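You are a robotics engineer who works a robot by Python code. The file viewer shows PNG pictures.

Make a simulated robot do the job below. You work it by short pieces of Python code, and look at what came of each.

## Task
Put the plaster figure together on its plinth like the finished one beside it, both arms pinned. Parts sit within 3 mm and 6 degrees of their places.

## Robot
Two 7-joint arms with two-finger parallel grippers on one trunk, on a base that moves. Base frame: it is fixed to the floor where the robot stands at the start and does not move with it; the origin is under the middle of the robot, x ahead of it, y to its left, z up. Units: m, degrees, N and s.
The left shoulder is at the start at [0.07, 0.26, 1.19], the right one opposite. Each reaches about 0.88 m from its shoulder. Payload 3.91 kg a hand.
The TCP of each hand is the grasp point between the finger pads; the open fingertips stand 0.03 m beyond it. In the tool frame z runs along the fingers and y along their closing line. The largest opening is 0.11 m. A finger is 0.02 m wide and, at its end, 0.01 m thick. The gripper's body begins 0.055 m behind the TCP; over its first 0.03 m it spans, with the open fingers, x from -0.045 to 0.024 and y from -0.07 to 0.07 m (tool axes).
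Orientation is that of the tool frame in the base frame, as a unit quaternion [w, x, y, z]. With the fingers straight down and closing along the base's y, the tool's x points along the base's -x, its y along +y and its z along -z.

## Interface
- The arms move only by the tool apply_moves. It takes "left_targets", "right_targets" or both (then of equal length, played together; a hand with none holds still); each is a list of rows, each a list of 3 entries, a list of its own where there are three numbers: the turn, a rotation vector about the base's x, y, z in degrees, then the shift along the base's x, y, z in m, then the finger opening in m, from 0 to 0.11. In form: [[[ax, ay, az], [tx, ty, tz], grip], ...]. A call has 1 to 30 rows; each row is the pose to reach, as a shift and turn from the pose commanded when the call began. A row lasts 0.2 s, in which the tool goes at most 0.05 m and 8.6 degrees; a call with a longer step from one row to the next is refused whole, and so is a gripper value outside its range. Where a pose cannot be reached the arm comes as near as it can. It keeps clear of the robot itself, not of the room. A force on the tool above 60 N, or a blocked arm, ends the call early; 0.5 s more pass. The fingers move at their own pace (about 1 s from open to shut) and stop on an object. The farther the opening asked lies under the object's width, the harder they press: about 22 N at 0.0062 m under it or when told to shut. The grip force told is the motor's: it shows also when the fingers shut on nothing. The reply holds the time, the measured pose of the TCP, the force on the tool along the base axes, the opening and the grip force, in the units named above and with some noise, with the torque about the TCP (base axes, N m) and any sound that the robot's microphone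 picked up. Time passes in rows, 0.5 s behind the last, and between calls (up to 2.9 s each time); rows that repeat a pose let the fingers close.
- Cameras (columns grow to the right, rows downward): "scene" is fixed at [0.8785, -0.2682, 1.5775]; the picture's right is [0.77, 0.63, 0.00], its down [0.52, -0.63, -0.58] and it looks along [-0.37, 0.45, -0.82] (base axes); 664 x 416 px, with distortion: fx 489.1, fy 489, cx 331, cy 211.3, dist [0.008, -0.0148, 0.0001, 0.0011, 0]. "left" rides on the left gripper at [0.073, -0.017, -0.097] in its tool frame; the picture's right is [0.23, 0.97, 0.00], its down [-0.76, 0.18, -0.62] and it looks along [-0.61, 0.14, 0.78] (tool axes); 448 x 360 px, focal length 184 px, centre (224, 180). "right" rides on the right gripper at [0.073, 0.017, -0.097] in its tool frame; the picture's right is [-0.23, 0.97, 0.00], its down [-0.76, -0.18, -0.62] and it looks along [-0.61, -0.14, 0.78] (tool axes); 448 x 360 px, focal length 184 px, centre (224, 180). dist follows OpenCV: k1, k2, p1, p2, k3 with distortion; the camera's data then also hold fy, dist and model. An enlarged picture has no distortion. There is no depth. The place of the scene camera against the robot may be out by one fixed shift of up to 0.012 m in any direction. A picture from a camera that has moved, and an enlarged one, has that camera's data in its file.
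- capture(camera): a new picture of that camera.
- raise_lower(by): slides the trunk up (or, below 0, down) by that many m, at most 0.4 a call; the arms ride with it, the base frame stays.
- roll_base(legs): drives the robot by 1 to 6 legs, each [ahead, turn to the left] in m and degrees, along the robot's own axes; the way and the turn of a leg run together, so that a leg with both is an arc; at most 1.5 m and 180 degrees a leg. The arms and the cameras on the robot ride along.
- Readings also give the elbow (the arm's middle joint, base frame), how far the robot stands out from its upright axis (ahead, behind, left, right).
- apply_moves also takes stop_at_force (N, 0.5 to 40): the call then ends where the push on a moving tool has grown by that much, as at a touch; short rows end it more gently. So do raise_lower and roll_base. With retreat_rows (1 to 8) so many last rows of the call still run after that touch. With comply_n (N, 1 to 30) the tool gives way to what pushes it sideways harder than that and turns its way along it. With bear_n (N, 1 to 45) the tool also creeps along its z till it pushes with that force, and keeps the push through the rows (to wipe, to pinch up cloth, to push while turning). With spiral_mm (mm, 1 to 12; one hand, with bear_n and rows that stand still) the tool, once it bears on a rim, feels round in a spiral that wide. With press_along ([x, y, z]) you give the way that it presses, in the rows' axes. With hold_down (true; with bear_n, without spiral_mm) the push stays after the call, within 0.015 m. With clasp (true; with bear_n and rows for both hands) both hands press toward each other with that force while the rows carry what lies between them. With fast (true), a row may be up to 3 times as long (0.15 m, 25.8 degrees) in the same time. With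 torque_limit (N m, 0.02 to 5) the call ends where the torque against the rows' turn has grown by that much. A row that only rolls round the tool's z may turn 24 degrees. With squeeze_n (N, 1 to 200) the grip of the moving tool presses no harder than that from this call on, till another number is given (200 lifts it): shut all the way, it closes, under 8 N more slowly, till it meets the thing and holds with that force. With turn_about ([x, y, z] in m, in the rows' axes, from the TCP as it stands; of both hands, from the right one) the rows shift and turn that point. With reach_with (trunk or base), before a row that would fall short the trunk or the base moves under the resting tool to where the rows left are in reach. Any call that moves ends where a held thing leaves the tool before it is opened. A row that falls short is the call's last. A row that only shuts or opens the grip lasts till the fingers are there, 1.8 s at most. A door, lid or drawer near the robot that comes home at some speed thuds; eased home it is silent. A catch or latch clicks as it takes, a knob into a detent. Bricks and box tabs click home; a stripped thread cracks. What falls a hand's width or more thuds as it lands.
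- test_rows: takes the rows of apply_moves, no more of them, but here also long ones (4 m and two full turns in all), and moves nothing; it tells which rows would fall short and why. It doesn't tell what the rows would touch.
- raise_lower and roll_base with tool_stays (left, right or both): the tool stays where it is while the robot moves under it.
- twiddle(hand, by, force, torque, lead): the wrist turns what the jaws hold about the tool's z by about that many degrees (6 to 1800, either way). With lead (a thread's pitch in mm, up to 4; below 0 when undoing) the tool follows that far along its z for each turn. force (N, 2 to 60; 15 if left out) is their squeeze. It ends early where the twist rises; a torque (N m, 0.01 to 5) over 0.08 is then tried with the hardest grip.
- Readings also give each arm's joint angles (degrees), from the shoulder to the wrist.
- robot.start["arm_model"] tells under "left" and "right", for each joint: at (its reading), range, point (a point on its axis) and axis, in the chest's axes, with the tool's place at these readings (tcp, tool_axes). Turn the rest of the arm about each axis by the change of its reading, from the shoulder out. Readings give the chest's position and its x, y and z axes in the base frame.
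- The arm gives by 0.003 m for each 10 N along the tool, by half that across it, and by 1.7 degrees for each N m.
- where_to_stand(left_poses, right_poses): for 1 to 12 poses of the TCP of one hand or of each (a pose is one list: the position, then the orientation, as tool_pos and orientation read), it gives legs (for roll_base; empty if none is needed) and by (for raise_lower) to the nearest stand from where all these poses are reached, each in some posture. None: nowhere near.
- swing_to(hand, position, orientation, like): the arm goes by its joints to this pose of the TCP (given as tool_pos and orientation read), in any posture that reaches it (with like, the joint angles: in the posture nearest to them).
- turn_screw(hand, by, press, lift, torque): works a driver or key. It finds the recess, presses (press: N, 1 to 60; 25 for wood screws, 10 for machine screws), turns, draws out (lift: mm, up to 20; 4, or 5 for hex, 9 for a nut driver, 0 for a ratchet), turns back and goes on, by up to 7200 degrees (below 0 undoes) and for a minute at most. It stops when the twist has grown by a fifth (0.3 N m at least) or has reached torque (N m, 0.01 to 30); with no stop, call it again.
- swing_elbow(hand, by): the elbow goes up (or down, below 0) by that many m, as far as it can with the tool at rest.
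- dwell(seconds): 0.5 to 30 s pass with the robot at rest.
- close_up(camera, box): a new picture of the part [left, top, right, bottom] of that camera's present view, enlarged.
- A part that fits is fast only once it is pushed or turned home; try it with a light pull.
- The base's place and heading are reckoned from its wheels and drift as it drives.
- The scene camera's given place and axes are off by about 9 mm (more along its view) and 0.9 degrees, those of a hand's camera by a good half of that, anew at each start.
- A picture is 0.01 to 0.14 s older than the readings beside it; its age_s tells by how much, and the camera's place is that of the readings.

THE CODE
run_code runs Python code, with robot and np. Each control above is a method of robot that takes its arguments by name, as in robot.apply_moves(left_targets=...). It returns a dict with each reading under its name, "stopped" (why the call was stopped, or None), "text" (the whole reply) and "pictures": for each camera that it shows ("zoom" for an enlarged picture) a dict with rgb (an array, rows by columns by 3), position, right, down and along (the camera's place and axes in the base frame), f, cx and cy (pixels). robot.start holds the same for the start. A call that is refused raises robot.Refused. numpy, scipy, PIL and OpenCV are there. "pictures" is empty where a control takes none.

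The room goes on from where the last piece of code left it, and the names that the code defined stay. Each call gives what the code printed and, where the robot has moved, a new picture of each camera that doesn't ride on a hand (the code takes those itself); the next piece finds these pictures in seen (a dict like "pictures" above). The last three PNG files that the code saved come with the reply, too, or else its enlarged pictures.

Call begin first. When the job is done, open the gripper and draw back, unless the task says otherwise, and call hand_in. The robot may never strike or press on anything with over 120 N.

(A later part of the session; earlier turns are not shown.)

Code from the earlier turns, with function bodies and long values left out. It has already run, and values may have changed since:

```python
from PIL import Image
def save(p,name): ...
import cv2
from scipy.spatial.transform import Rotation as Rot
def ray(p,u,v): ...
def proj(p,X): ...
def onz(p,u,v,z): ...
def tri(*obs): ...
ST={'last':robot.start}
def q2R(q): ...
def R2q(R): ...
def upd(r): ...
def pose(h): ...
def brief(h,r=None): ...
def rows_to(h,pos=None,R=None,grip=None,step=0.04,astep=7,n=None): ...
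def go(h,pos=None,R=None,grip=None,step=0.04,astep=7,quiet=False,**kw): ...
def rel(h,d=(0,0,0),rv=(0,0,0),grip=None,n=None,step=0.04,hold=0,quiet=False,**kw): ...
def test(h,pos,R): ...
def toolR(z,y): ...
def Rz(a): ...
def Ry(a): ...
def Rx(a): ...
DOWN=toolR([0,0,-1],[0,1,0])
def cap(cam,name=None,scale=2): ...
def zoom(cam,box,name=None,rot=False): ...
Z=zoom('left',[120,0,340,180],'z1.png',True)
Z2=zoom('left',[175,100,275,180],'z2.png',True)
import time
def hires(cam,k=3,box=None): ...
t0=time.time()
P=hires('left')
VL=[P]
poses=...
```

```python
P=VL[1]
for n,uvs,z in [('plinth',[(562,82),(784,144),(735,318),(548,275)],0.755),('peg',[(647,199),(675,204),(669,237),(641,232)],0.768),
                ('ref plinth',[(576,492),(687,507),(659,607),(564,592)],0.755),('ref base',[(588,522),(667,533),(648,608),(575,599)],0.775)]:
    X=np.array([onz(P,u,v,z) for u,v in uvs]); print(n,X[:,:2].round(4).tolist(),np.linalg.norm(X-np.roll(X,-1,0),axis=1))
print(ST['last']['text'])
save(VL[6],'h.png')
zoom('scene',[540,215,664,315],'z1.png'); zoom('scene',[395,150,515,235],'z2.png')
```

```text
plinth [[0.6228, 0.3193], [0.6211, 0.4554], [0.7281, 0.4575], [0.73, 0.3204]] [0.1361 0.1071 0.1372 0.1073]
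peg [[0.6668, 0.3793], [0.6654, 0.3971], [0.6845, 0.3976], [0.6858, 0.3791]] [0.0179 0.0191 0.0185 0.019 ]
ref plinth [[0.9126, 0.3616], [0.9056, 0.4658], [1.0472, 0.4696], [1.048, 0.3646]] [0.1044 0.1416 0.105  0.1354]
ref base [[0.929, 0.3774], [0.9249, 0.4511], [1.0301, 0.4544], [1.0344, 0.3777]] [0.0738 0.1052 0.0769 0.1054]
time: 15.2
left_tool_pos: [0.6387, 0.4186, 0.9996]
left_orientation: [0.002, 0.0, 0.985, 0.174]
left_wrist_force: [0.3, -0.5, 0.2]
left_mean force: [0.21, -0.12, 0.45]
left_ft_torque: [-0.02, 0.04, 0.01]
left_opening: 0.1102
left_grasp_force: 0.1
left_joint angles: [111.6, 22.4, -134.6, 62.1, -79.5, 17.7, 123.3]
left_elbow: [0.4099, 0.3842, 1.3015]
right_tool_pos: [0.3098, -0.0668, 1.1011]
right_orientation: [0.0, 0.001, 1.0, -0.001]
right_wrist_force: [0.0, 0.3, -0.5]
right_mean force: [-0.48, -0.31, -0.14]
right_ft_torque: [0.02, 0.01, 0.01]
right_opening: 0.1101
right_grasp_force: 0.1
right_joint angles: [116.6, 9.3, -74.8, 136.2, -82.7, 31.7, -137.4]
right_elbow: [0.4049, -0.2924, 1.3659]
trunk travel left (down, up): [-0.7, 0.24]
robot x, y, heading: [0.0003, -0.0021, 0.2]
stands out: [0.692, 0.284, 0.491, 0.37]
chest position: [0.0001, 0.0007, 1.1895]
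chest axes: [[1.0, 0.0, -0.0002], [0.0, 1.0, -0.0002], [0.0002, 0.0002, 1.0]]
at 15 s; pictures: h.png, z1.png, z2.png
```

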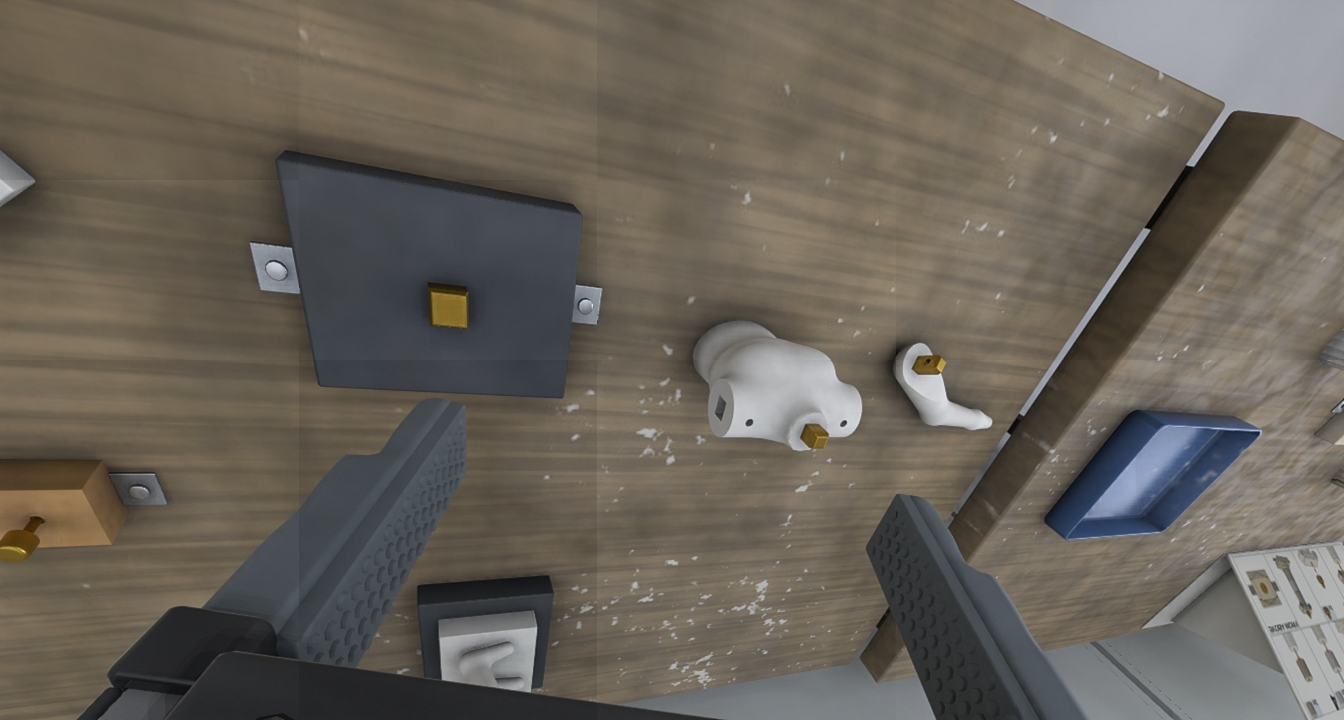

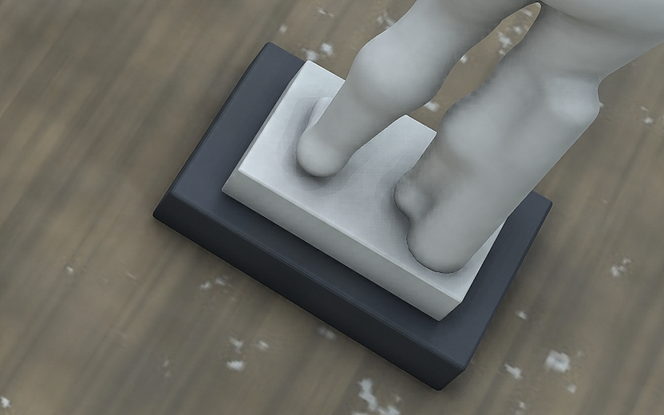

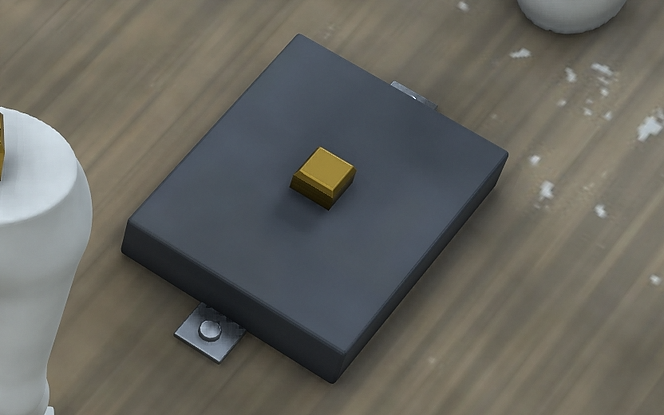

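```python
from scipy.optimize import least_squares
AM=robot.start['arm_model']
def _rot(a,t):
    x,y,z=a; c,s=np.cos(t),np.sin(t); C=1-c
    return np.array([[c+x*x*C,x*y*C-z*s,x*z*C+y*s],[y*x*C+z*s,c+y*y*C,y*z*C-x*s],[z*x*C-y*s,z*y*C+x*s,c+z*z*C]])
KM={}
for h in AM:
    m=AM[h]; ax=np.array(m['axis']); ax/=np.linalg.norm(ax,axis=1)[:,None]
    KM[h]=dict(ax=ax,pt=np.array(m['point']),at=np.array(m['at']),rng=np.array(m['range']),tcp=np.array(m['tcp']),R=np.array(m['tool_axes']).T)
def fk(h,q,full=False):
    m=KM[h]; R=np.eye(3); t=np.zeros(3); pts=[]; axs=[]
    for i in range(7):
        pts.append(R@m['pt'][i]+t); axs.append(R@m['ax'][i])
        Ri=_rot(m['ax'][i],np.radians(q[i]-m['at'][i])); ti=m['pt'][i]-Ri@m['pt'][i]
        t=R@ti+t; R=R@Ri
    if full: return R@m['tcp']+t,R@m['R'],np.array(pts),np.array(axs)
    return R@m['tcp']+t,R@m['R']
def ik(h,p,R,q0,margin=4,iters=80):
    m=KM[h]; lo=m['rng'][:,0]+margin; hi=m['rng'][:,1]-margin; mid=(lo+hi)/2; half=(hi-lo)/2
    q=np.clip(np.array(q0,float),lo,hi)
    for it in range(iters):
        t,Rc,pts,axs=fk(h,q,True)
        e=np.r_[p-t,0.2*Rot.from_matrix(R@Rc.T).as_rotvec()]
        J=np.r_[np.cross(axs,t-pts).T,0.2*axs.T]
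        w=np.ones(7)
        for k in range(3):
            Jw=J*w; Jp=(Jw.T@np.linalg.inv(Jw@Jw.T+1e-4*np.eye(6)))*w[:,None]
            u=(q-mid)/half
            dq=np.degrees(Jp@e)
            if it<iters-15: dq+=w*((np.eye(7)-Jp@J)@(-6*u**5*w))
            bad=((q+dq<lo)&(q<=lo+1e-6))|((q+dq>hi)&(q>=hi-1e-6))
            if not (bad&(w>0)).any(): break
            w[bad]=0
        s=np.abs(dq).max(); 
        if s>15: dq*=15/s
        q=np.clip(q+dq,lo,hi)
        if np.linalg.norm(e)<1e-4 and s<0.05: break
    t,Rc=fk(h,q)
    return q,np.linalg.norm(np.r_[p-t,0.2*Rot.from_matrix(R@Rc.T).as_rotvec()])
def mar(h,q):
    r=KM[h]['rng']; return np.minimum(q-r[:,0],r[:,1]-q).min()
rs=np.random.RandomState(0)
def iks(h,p,R,chest,n=12):
    out=[]
    for i in range(n):
        r=KM[h]['rng']; q0=KM[h]['at'] if i==0 else np.r_[rs.uniform(20,140),rs.uniform(0,80),rs.uniform(-120,30),rs.uniform(40,120),rs.uniform(r[4:,0],r[4:,1])*0.8]
        q,e=ik(h,np.array(p)-chest,R,q0)
        if e<1e-3 and not any(np.abs(q-o).max()<15 for o in out): out.append(q)
    return sorted(out,key=lambda q:-mar(h,q))
r=ST['last']
for h in ('left','right'):
    t,R=fk(h,r[h+'_joint angles']); print(t+r['chest position'],r[h+'_tool_pos'],R2q(R))
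t0=time.time()
for bx in (0.15,0.22):
  for cz in (1.19,1.35):
    ch=np.array([bx,0.385,cz]); print('chest',ch)
    for n,h,p,R in [('legs','right',[0.63,0.16,0.93],Rz(-50)@DOWN),('legs on','right',[0.675,0.385,0.95],DOWN),('pin','right',[0.81,0.105,0.78],DOWN),('head','right',[0.73,-0.03,0.8],Rz(-90)@DOWN),
                ('head on','right',[0.675,0.385,1.17],DOWN),('torso','left',[0.7,0.58,0.85],Rz(90)@DOWN),('torso on','left',[0.675,0.385,1.08],Rz(90)@DOWN),('armL','left',[0.7,0.76,0.76],DOWN)]:
        s=iks(h,p,R,ch,5); print('  ',n,[(q.round().astype(int).tolist(),int(mar(h,q))) for q in s[:2]])
print(time.time()-t0)
```

```text
[0.6388 0.4197 1.0011] [0.6387, 0.4186, 0.9996] [0.0014409646553964037, -0.0008244324321492197, 0.9847954135007162, 0.1737102112139065]
[ 0.3097 -0.0659  1.1015] [0.3098, -0.0668, 1.1011] [0.00011343613960011679, 0.00046033650816182695, 0.9999998871579924, -3.010886723629695e-05]
chest [0.15  0.385 1.19 ]
   legs [([108, 30, -118, 114, -67, 7, -139], 17)]
   legs on [([120, -11, -137, 89, -37, 30, -168], 4)]
   pin [([47, 2, 13, 51, -45, -101, 34], 13)]
   head [([89, 40, -118, 71, -63, 8, -147], 21), ([87, -7, 115, 70, 65, 6, -65], 16)]
   head on [([144, -11, -139, 83, -31, 59, -168], 4)]
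   torso [([95, 22, -116, 91, -66, 4, -112], 17)]
   torso on [([125, -4, -117, 84, -64, 37, -92], 18)]
   armL [([77, 41, -102, 77, -68, -5, 126], 15)]
chest [0.15  0.385 1.35 ]
   legs [([85, 29, -116, 101, -63, -9, -149], 21)]
   legs on [([79, -3, -101, 68, -77, -6, 161], 7)]
   pin []
   head [([32, 7, 14, 52, 19, -84, 56], 29), ([31, 9, 14, 53, -1, -85, 74], 29)]
   head on [([127, -10, -135, 90, -38, 36, -168], 4)]
   torso [([23, -4, -1, 77, -20, -101, 112], 14), ([23, -2, -14, 77, 22, -101, 82], 14)]
   torso on [([104, -4, -115, 84, -66, 16, -92], 18)]
   armL [([55, 28, -87, 42, -58, -10, 100], 26), ([38, 23, -26, 39, -62, -51, 64], 22)]
chest [0.22  0.385 1.19 ]
   legs [([109, 33, -116, 130, -68, 2, -126], 13)]
   legs on [([114, -4, -119, 103, -56, 17, -164], 7)]
   pin []
   head [([87, 50, -112, 91, -66, -2, -140], 18)]
   head on [([144, -3, -121, 97, -48, 50, -166], 5)]
   torso [([95, 26, -115, 108, -67, -2, -99], 17)]
   torso on [([127, 0, -110, 101, -62, 33, -77], 21)]
   armL [([76, 49, -102, 96, -68, -11, 135], 16)]
chest [0.22  0.385 1.35 ]
   legs [([83, 32, -115, 116, -66, -18, -139], 18)]
   legs on [([97, -10, -133, 93, -46, 5, -168], 4)]
   pin [([39, 11, -12, 40, -52, -69, 53], 32), ([30, 2, 2, 53, -8, -83, 5], 25)]
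   head [([67, 40, -113, 68, -49, -3, -150], 21), ([54, -9, 80, 59, 72, -31, -42], 11)]
   head on [([122, -3, -117, 104, -55, 25, -164], 8)]
   torso [([12, -4, -4, 94, -10, -106, 105], 9), ([13, 1, -15, 93, 15, -106, 91], 9)]
   torso on [([106, -2, -113, 101, -64, 11, -78], 20)]
   armL [([13, 3, 15, 75, 1, -89, -17], 26), ([49, 40, -84, 67, -58, -19, 110], 26)]
6.5192084312438965
at 15 s; pictures: none, as the robot has not moved
```

```python
def safe_go(h,pos=None,R=None,**kw):
    p0,R0_=pose(h)
    t=test(h,p0 if pos is None else pos,R0_ if R is None else R)
    if not t.startswith('every row'):
        print('NOT MOVED:',t); return None
    return go(h,pos,R,**kw)
safe_go('left',[0.55,0.36,1.15],DOWN)
safe_go('left',[0.36,0.26,1.15],DOWN)
print(ST['last']['stands out'],ST['last']['left_joint angles'])
```

```text
left t 16.7 pos [0.5507, 0.3623, 1.1515] q [0.0, 0.0, 1.0, 0.003] F [0.0, -0.3, 0.1] T [0.0, 0.01, -0.02] open 0.1102 gf 0.1 stopped None
NOT MOVED: left hand would fall short: row 3 (row 3: joint 5, 7 at its end (1 is at the shoulder); short by 0.041 m and 0.0 degrees; the last pose is in reach with the trunk moved by 0.05 m; with reach_with the robot looks for a place from which the rows are in reach)
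[0.604, 0.284, 0.52, 0.371] [137.7, 31.0, -136.4, 86.6, -76.2, 40.1, 133.7]
at 17 s; pictures: scene
```

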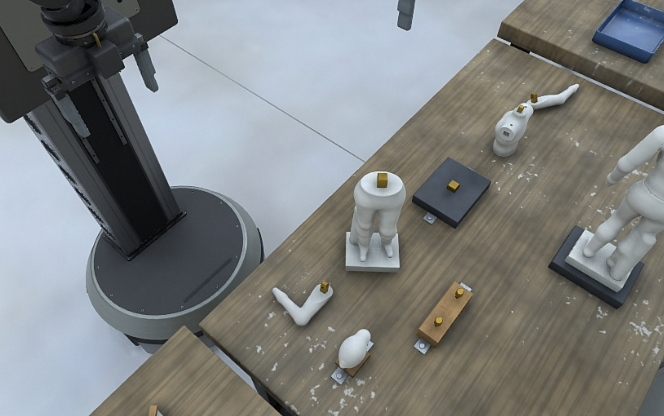

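```python
r=upd(robot.raise_lower(by=0.1)); brief('left'); brief('right')
safe_go('left',[0.40,0.30,1.19],DOWN)
print(ST['last']['stands out'],ST['last']['left_joint angles'],ST['last']['left_elbow'])
a=np.degrees(np.arctan2(0.387,0.2)); d=np.hypot(0.387,0.2)
r=upd(robot.roll_base(legs=[[0,float(a)],[float(d),0],[0,float(-a)]])); print(r['text'])
```

```text
left t 18.6 pos [0.5512, 0.3619, 1.2499] q [-0.002, 0.0, 1.0, 0.002] F [0.2, 0.0, 0.2] T [0.01, 0.0, -0.02] open 0.1102 gf 0.0 stopped None
right t 18.6 pos [0.309, -0.066, 1.2012] q [0.0, 0.001, 1.0, -0.001] F [0.3, 0.5, 1.0] T [0.03, 0.03, 0.0] open 0.1101 gf 0.0 stopped None
left t 20.1 pos [0.3994, 0.3013, 1.19] q [-0.001, 0.0, 1.0, 0.002] F [0.7, 0.4, 0.0] T [0.01, -0.04, -0.01] open 0.1102 gf 0.1 stopped None
[0.489, 0.284, 0.58, 0.371] [141.0, 43.4, -124.2, 131.7, -69.5, 28.8, 172.5] [0.2673, 0.5001, 1.5065]
time: 28.7
left_tool_pos: [0.5856, 0.688, 1.1903]
left_orientation: [-0.001, 0.0, 1.0, 0.0]
left_wrist_force: [0.2, 0.3, -1.3]
left_ft_torque: [0.0, 0.01, 0.02]
left_opening: 0.1102
left_grasp_force: 0.1
left_joint angles: [140.8, 43.6, -124.1, 131.6, -69.6, 28.8, 172.3]
left_elbow: [0.4564, 0.8901, 1.5034]
right_tool_pos: [0.4991, 0.3209, 1.2014]
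right_orientation: [0.0, 0.0, 1.0, -0.001]
right_wrist_force: [-0.2, 0.6, 0.1]
right_ft_torque: [0.02, 0.01, 0.06]
right_opening: 0.1101
right_grasp_force: 0.0
right_joint angles: [116.6, 9.3, -74.7, 136.3, -82.7, 31.8, -137.3]
right_elbow: [0.5961, 0.0968, 1.4674]
trunk travel left (down, up): [-0.799, 0.141]
robot x, y, heading: [0.1898, 0.3868, 0.3]
stands out: [0.489, 0.284, 0.581, 0.371]
chest position: [0.1899, 0.3867, 1.2888]
chest axes: [[1.0, 0.0034, -0.0002], [-0.0034, 1.0, 0.0002], [0.0002, -0.0002, 1.0]]
at 29 s; pictures: scene
```

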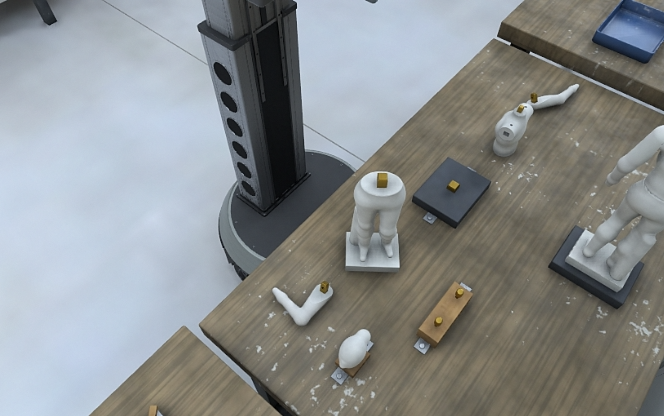

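```python
VL=[];VR=[]
def view(h,p,R,L,k=3):
    r=safe_go(h,p,R,quiet=True)
    if r is None: return None
    r=upd(robot.dwell(seconds=0.5))
    P=hires(h,k); P['q']=np.array(r[h+'_joint angles']); P['chest']=np.array(r['chest position']); L.append(P)
    print(h,len(L)-1,r[h+'_tool_pos'],r[h+'_joint angles'],r['chest position'])
    return P
view('right',[0.56,0.12,1.12],DOWN,VR)
view('left',[0.66,0.66,1.03],Rz(-20)@Ry(10)@DOWN,VL)
view('left',[0.72,0.76,0.98],Rz(-70)@Ry(10)@DOWN,VL)
view('left',[0.78,0.66,1.0],Rz(-120)@Ry(10)@DOWN,VL)
view('left',[0.76,0.58,1.02],Rz(-170)@Ry(0)@DOWN,VL)
for i in range(1,len(VL)): save(VL[i],f'h{i}.png')
```

```text
right 0 [0.5592, 0.1176, 1.1185] [112.9, 44.9, -96.1, 142.1, -83.4, 18.0, -172.5] [0.1881, 0.3857, 1.2877]
left 0 [0.6617, 0.6586, 1.0308] [112.6, 30.1, -127.6, 108.6, -65.6, 18.7, 143.3] [0.1893, 0.3858, 1.2897]
left 1 [0.721, 0.7608, 0.9801] [105.4, 34.9, -130.6, 93.4, -67.8, 8.4, 75.3] [0.189, 0.3877, 1.2917]
left 2 [0.7771, 0.6611, 0.9982] [106.2, 22.9, -127.8, 89.4, -64.3, 6.9, 34.3] [0.1897, 0.386, 1.2863]
left 3 [0.7607, 0.5779, 1.0206] [107.6, 18.2, -124.6, 90.1, -61.1, 16.3, -9.0] [0.1886, 0.3858, 1.289]
at 42 s; pictures: scene, h1.png, h2.png, h3.png
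```

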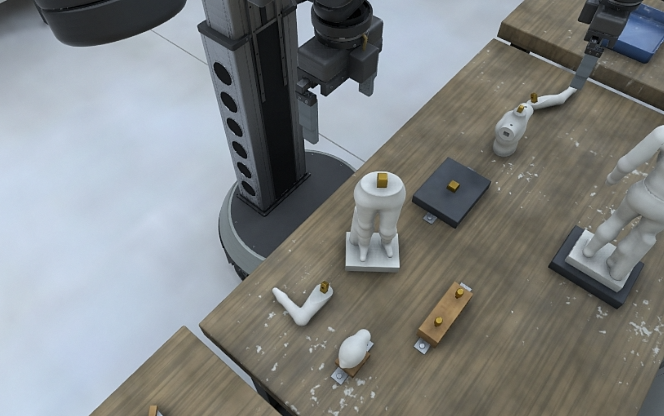

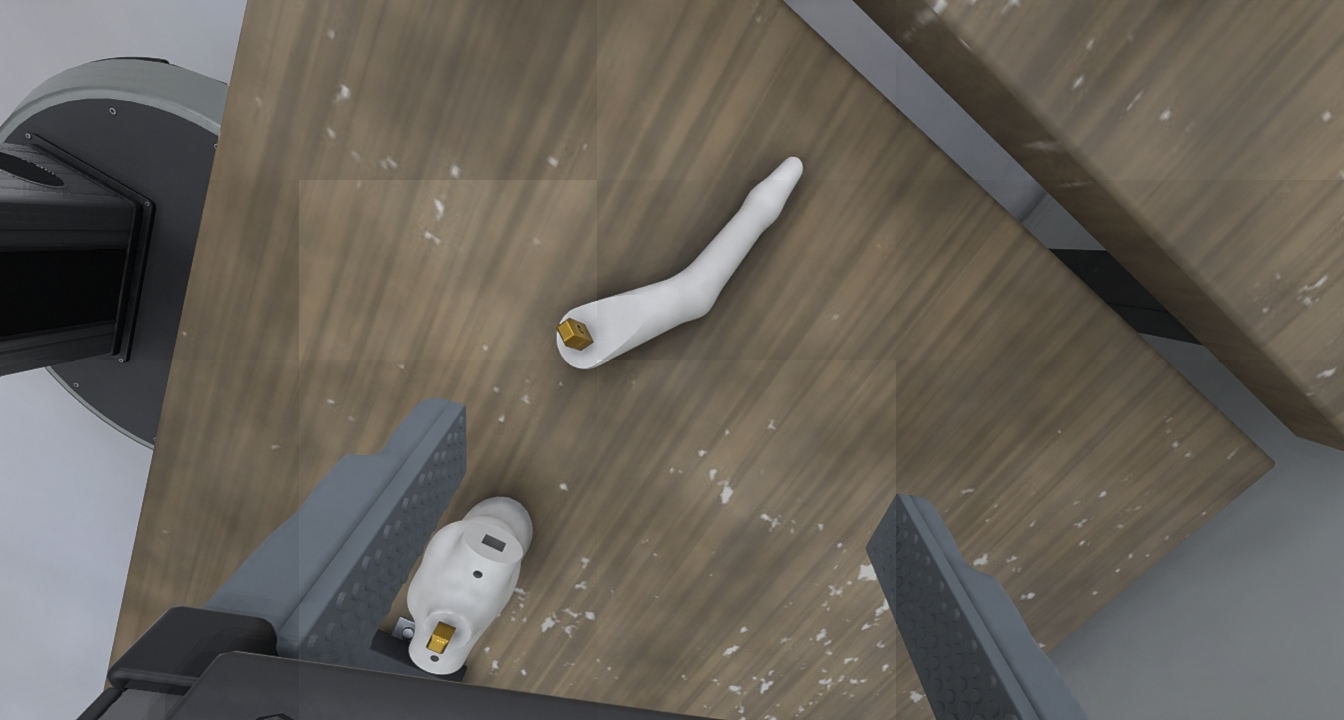

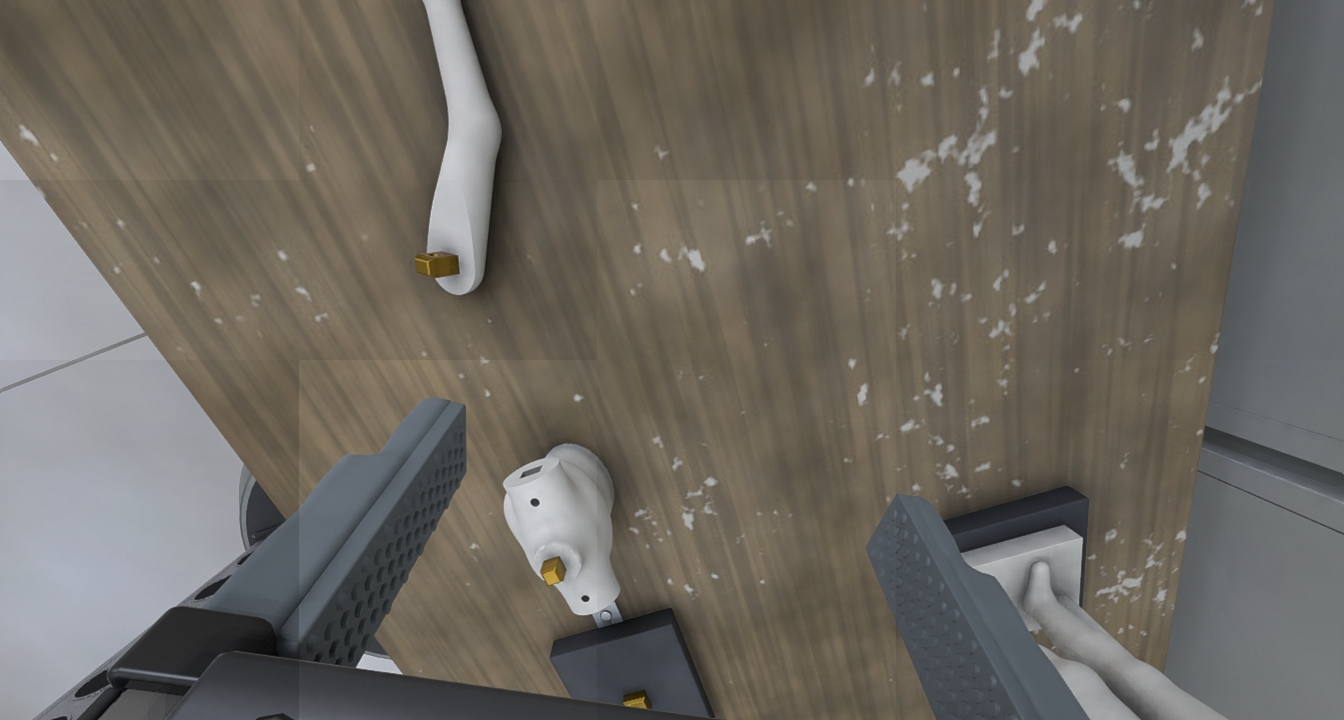

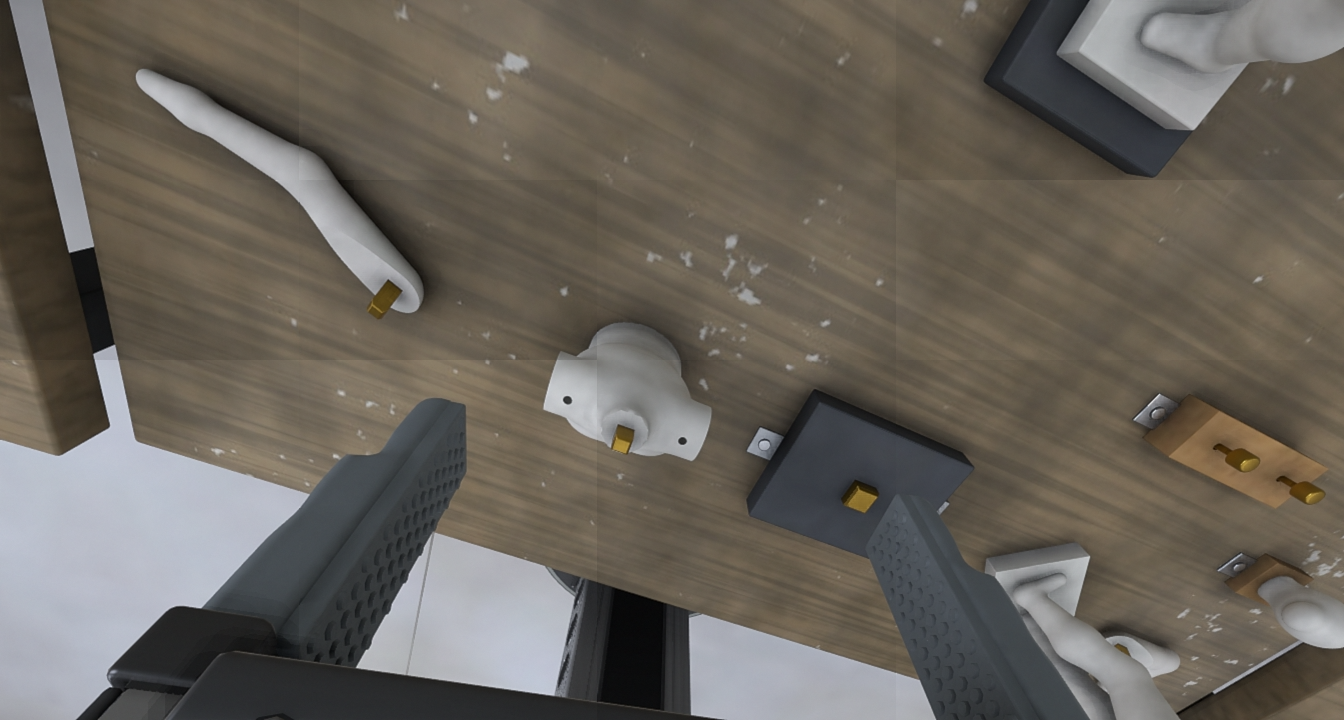

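```python
view('left',[0.66,0.55,1.0],Rz(-90)@Rx(0)@DOWN,VL)
view('left',[0.66,0.42,0.92],Rz(-80)@Ry(10)@DOWN,VL) if False else None
view('left',[0.62,0.46,1.0],Rz(-45)@Ry(5)@DOWN,VL)
view('left',[0.60,0.46,0.90],Rz(-20)@Ry(-10)@DOWN,VL)
view('left',[0.56,0.60,0.95],Rz(-10)@Ry(-15)@DOWN,VL)
view('left',[0.58,0.70,1.05],Rz(-40)@DOWN,VL)
for i in (5,6,7): save(VL[i],f'h{i}.png')
```

```text
left 4 [0.6599, 0.5503, 1.001] [101.5, 22.8, -112.6, 112.5, -69.1, 3.2, 88.1] [0.1888, 0.3866, 1.2887]
left 5 [0.6209, 0.4598, 0.9989] [103.0, 6.1, -113.4, 110.3, -68.1, 8.9, 146.7] [0.1893, 0.3858, 1.2886]
left 6 [0.5987, 0.4607, 0.9002] [78.4, 12.0, -102.9, 115.7, -79.5, -26.5, 172.9] [0.1901, 0.3867, 1.2884]
NOT MOVED: left hand would fall short: row 1, 2 (row 1: joint 5, 7 at its end (1 is at the shoulder); short by 0.067 m and 5.0 degrees; another posture of the arm reaches the last pose; with reach_with the robot looks for a place from which the rows are in reach)
left 7 [0.5823, 0.7005, 1.0496] [114.3, 48.7, -118.9, 134.6, -71.6, 4.0, 132.3] [0.189, 0.3851, 1.2899]
at 53 s; pictures: scene, h5.png, h6.png, h7.png
```

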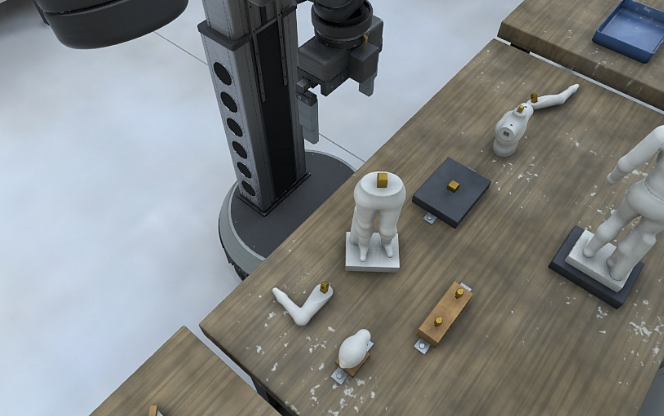

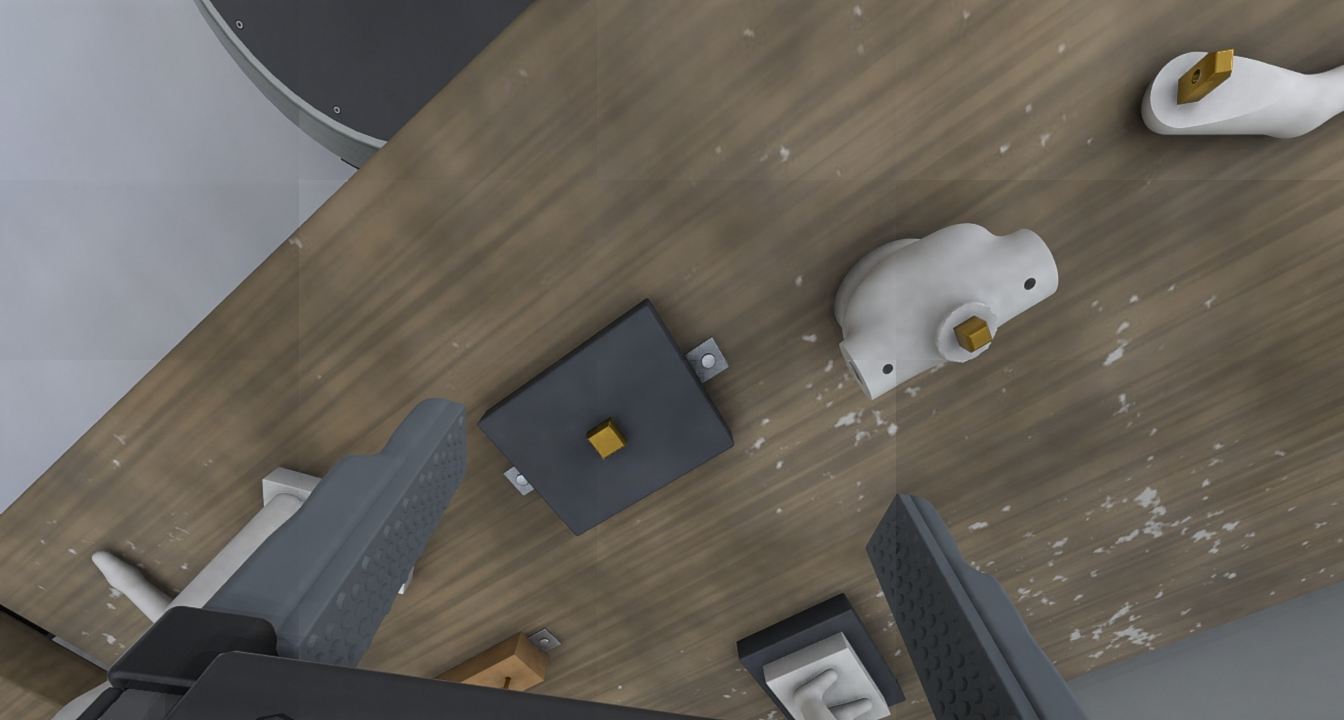

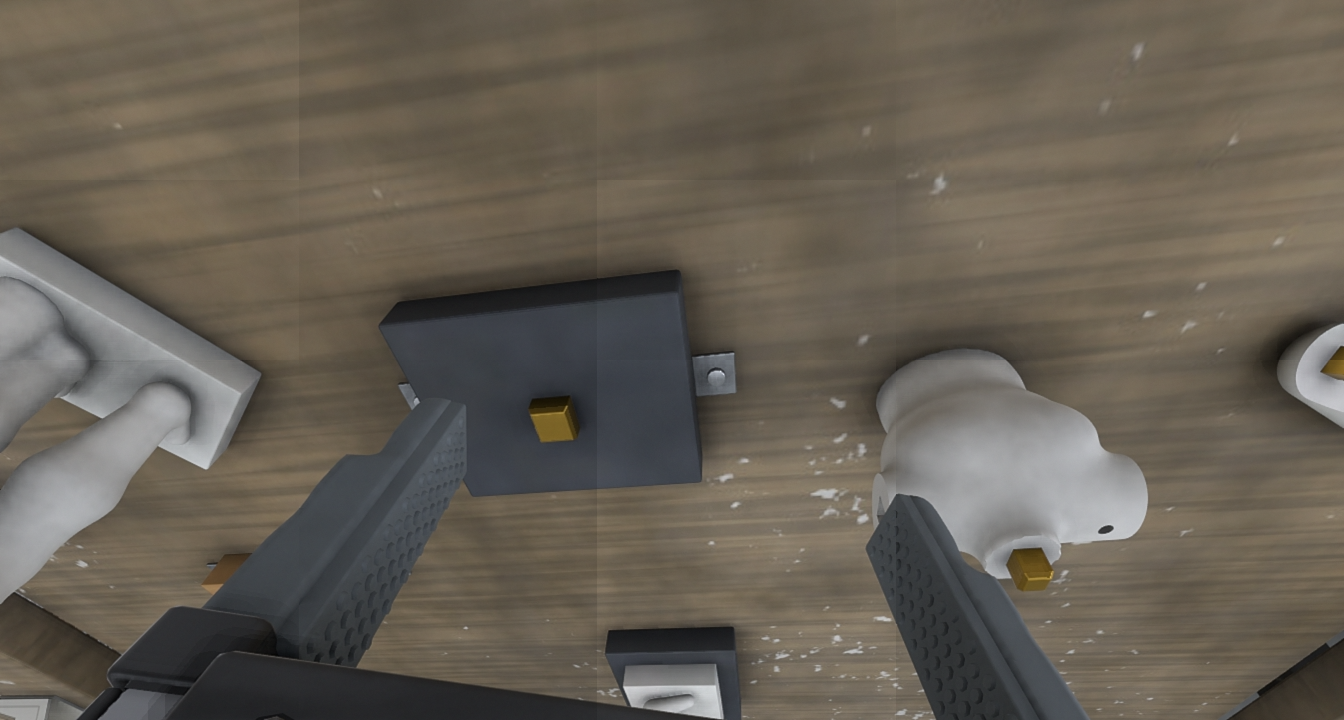

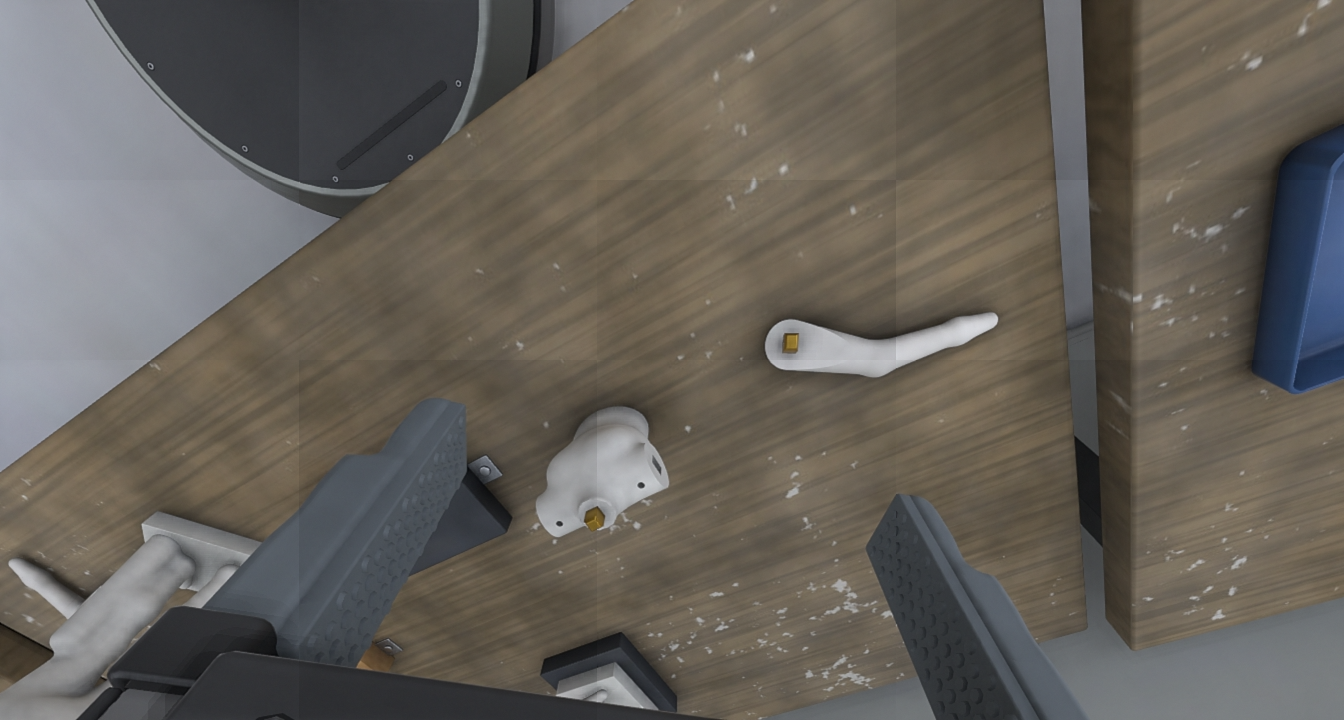

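```python
view('right',[0.62,0.10,1.10],Rz(40)@Ry(5)@DOWN,VR)
view('right',[0.70,-0.02,1.05],Rz(80)@Ry(10)@DOWN,VR)
view('right',[0.76,0.06,1.06],Rz(130)@Ry(5)@DOWN,VR)
view('right',[0.72,0.18,1.10],Rz(175)@DOWN,VR)
view('right',[0.64,0.28,1.08],Rz(100)@DOWN,VR)
view('right',[0.62,0.34,1.08],Rz(45)@Ry(10)@DOWN,VR)
for i in (2,3,4): save(VR[i],f'h{i}.png')
```

```text
NOT MOVED: right hand would fall short: row 1, 2, 3 (row 1: joint 4, 5, 7 at its end (1 is at the shoulder); short by 0.022 m and 13.0 degrees; another posture of the arm reaches the last pose; with reach_with the robot looks for a place from which the rows are in reach)
NOT MOVED: right hand would fall short: row 1, 2, 3, 4, 5, 6 (row 1: joint 4, 5, 7 at its end (1 is at the shoulder); short by 0.035 m and 14.0 degrees; another posture of the arm reaches the last pose; with reach_with the robot looks for a place from which the rows are in reach)
NOT MOVED: right hand would fall short: row 1, 2, 3, 4, 5, 6, 7, 8, 9 (row 1: joint 4, 5, 7 at its end (1 is at the shoulder); short by 0.024 m and 14.0 degrees; another posture of the arm reaches the last pose; with reach_with the robot looks for a place from which the rows are in reach)
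NOT MOVED: right hand would fall short: row 1, 2, 3, 4, 5, 6, 7, 8, 9, 10, 11, 12 (row 1: joint 4, 5, 7 at its end (1 is at the shoulder); short by 0.014 m and 14.0 degrees; another posture of the arm reaches the last pose; with reach_with the robot looks for a place from which the rows are in reach)
NOT MOVED: right hand would fall short: row 1, 2, 3, 4, 5, 6, 7 (row 1: joint 4, 5, 7 at its end (1 is at the shoulder); short by 0.026 m and 14.0 degrees; another posture of the arm reaches the last pose; with reach_with the robot looks for a place from which the rows are in reach)
NOT MOVED: right hand would fall short: row 1, 2, 3, 4 (row 1: joint 4, 5, 7 at its end (1 is at the shoulder); short by 0.048 m and 10.0 degrees; another posture of the arm reaches the last pose; with reach_with the robot looks for a place from which the rows are in reach)
Traceback (most recent call last):
  File "code17", line 8, in <module>
    for i in (2,3,4): save(VR[i],f'h{i}.png')
                           ~~^^^
IndexError: list index out of range
at 53 s; pictures: scene
```

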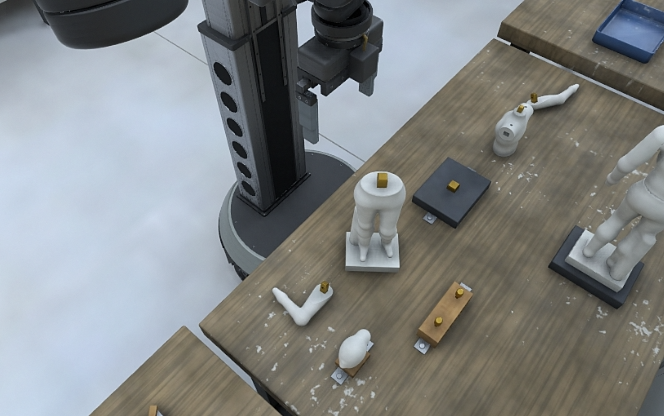

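```python
def views(h,lst,L):
    for p,R in lst:
        if view(h,p,R,L) is None: break
views('right',[([0.64,0.18,1.10],Rz(-40)@DOWN),([0.72,0.14,1.08],Rz(-90)@Ry(8)@DOWN),([0.76,0.06,1.06],Rz(-140)@Ry(5)@DOWN),([0.72,0.04,1.06],Rz(-190)@DOWN),
 ([0.70,-0.05,1.02],Rz(-240)@Ry(5)@DOWN),([0.66,-0.04,1.0],Rz(-290)@Ry(-10)@DOWN)],VR)
for i in (2,4,len(VR)-1): save(VR[i],f'h{i}.png')
```

```text
right 1 [0.6394, 0.18, 1.1007] [116.3, 30.8, -111.9, 122.5, -71.1, 14.6, -140.2] [0.1882, 0.3873, 1.2895]
right 2 [0.7212, 0.141, 1.0793] [110.0, 36.4, -112.4, 102.8, -69.0, 16.7, -112.7] [0.1882, 0.387, 1.29]
right 3 [0.7596, 0.0583, 1.0611] [107.5, 40.6, -113.3, 93.1, -72.7, 11.8, -78.0] [0.1897, 0.3861, 1.2877]
right 4 [0.7196, 0.0397, 1.0589] [112.3, 42.0, -120.8, 100.6, -72.0, 13.1, -23.6] [0.1882, 0.3869, 1.2892]
right 5 [0.6999, -0.0481, 1.021] [108.9, 52.6, -121.5, 100.9, -73.4, 3.3, 16.4] [0.1891, 0.3859, 1.2879]
right 6 [0.6589, -0.0403, 1.0012] [103.7, 64.6, -115.0, 106.9, -67.3, 6.7, 62.2] [0.1883, 0.3855, 1.2852]
at 68 s; pictures: scene, h2.png, h4.png, h6.png
```

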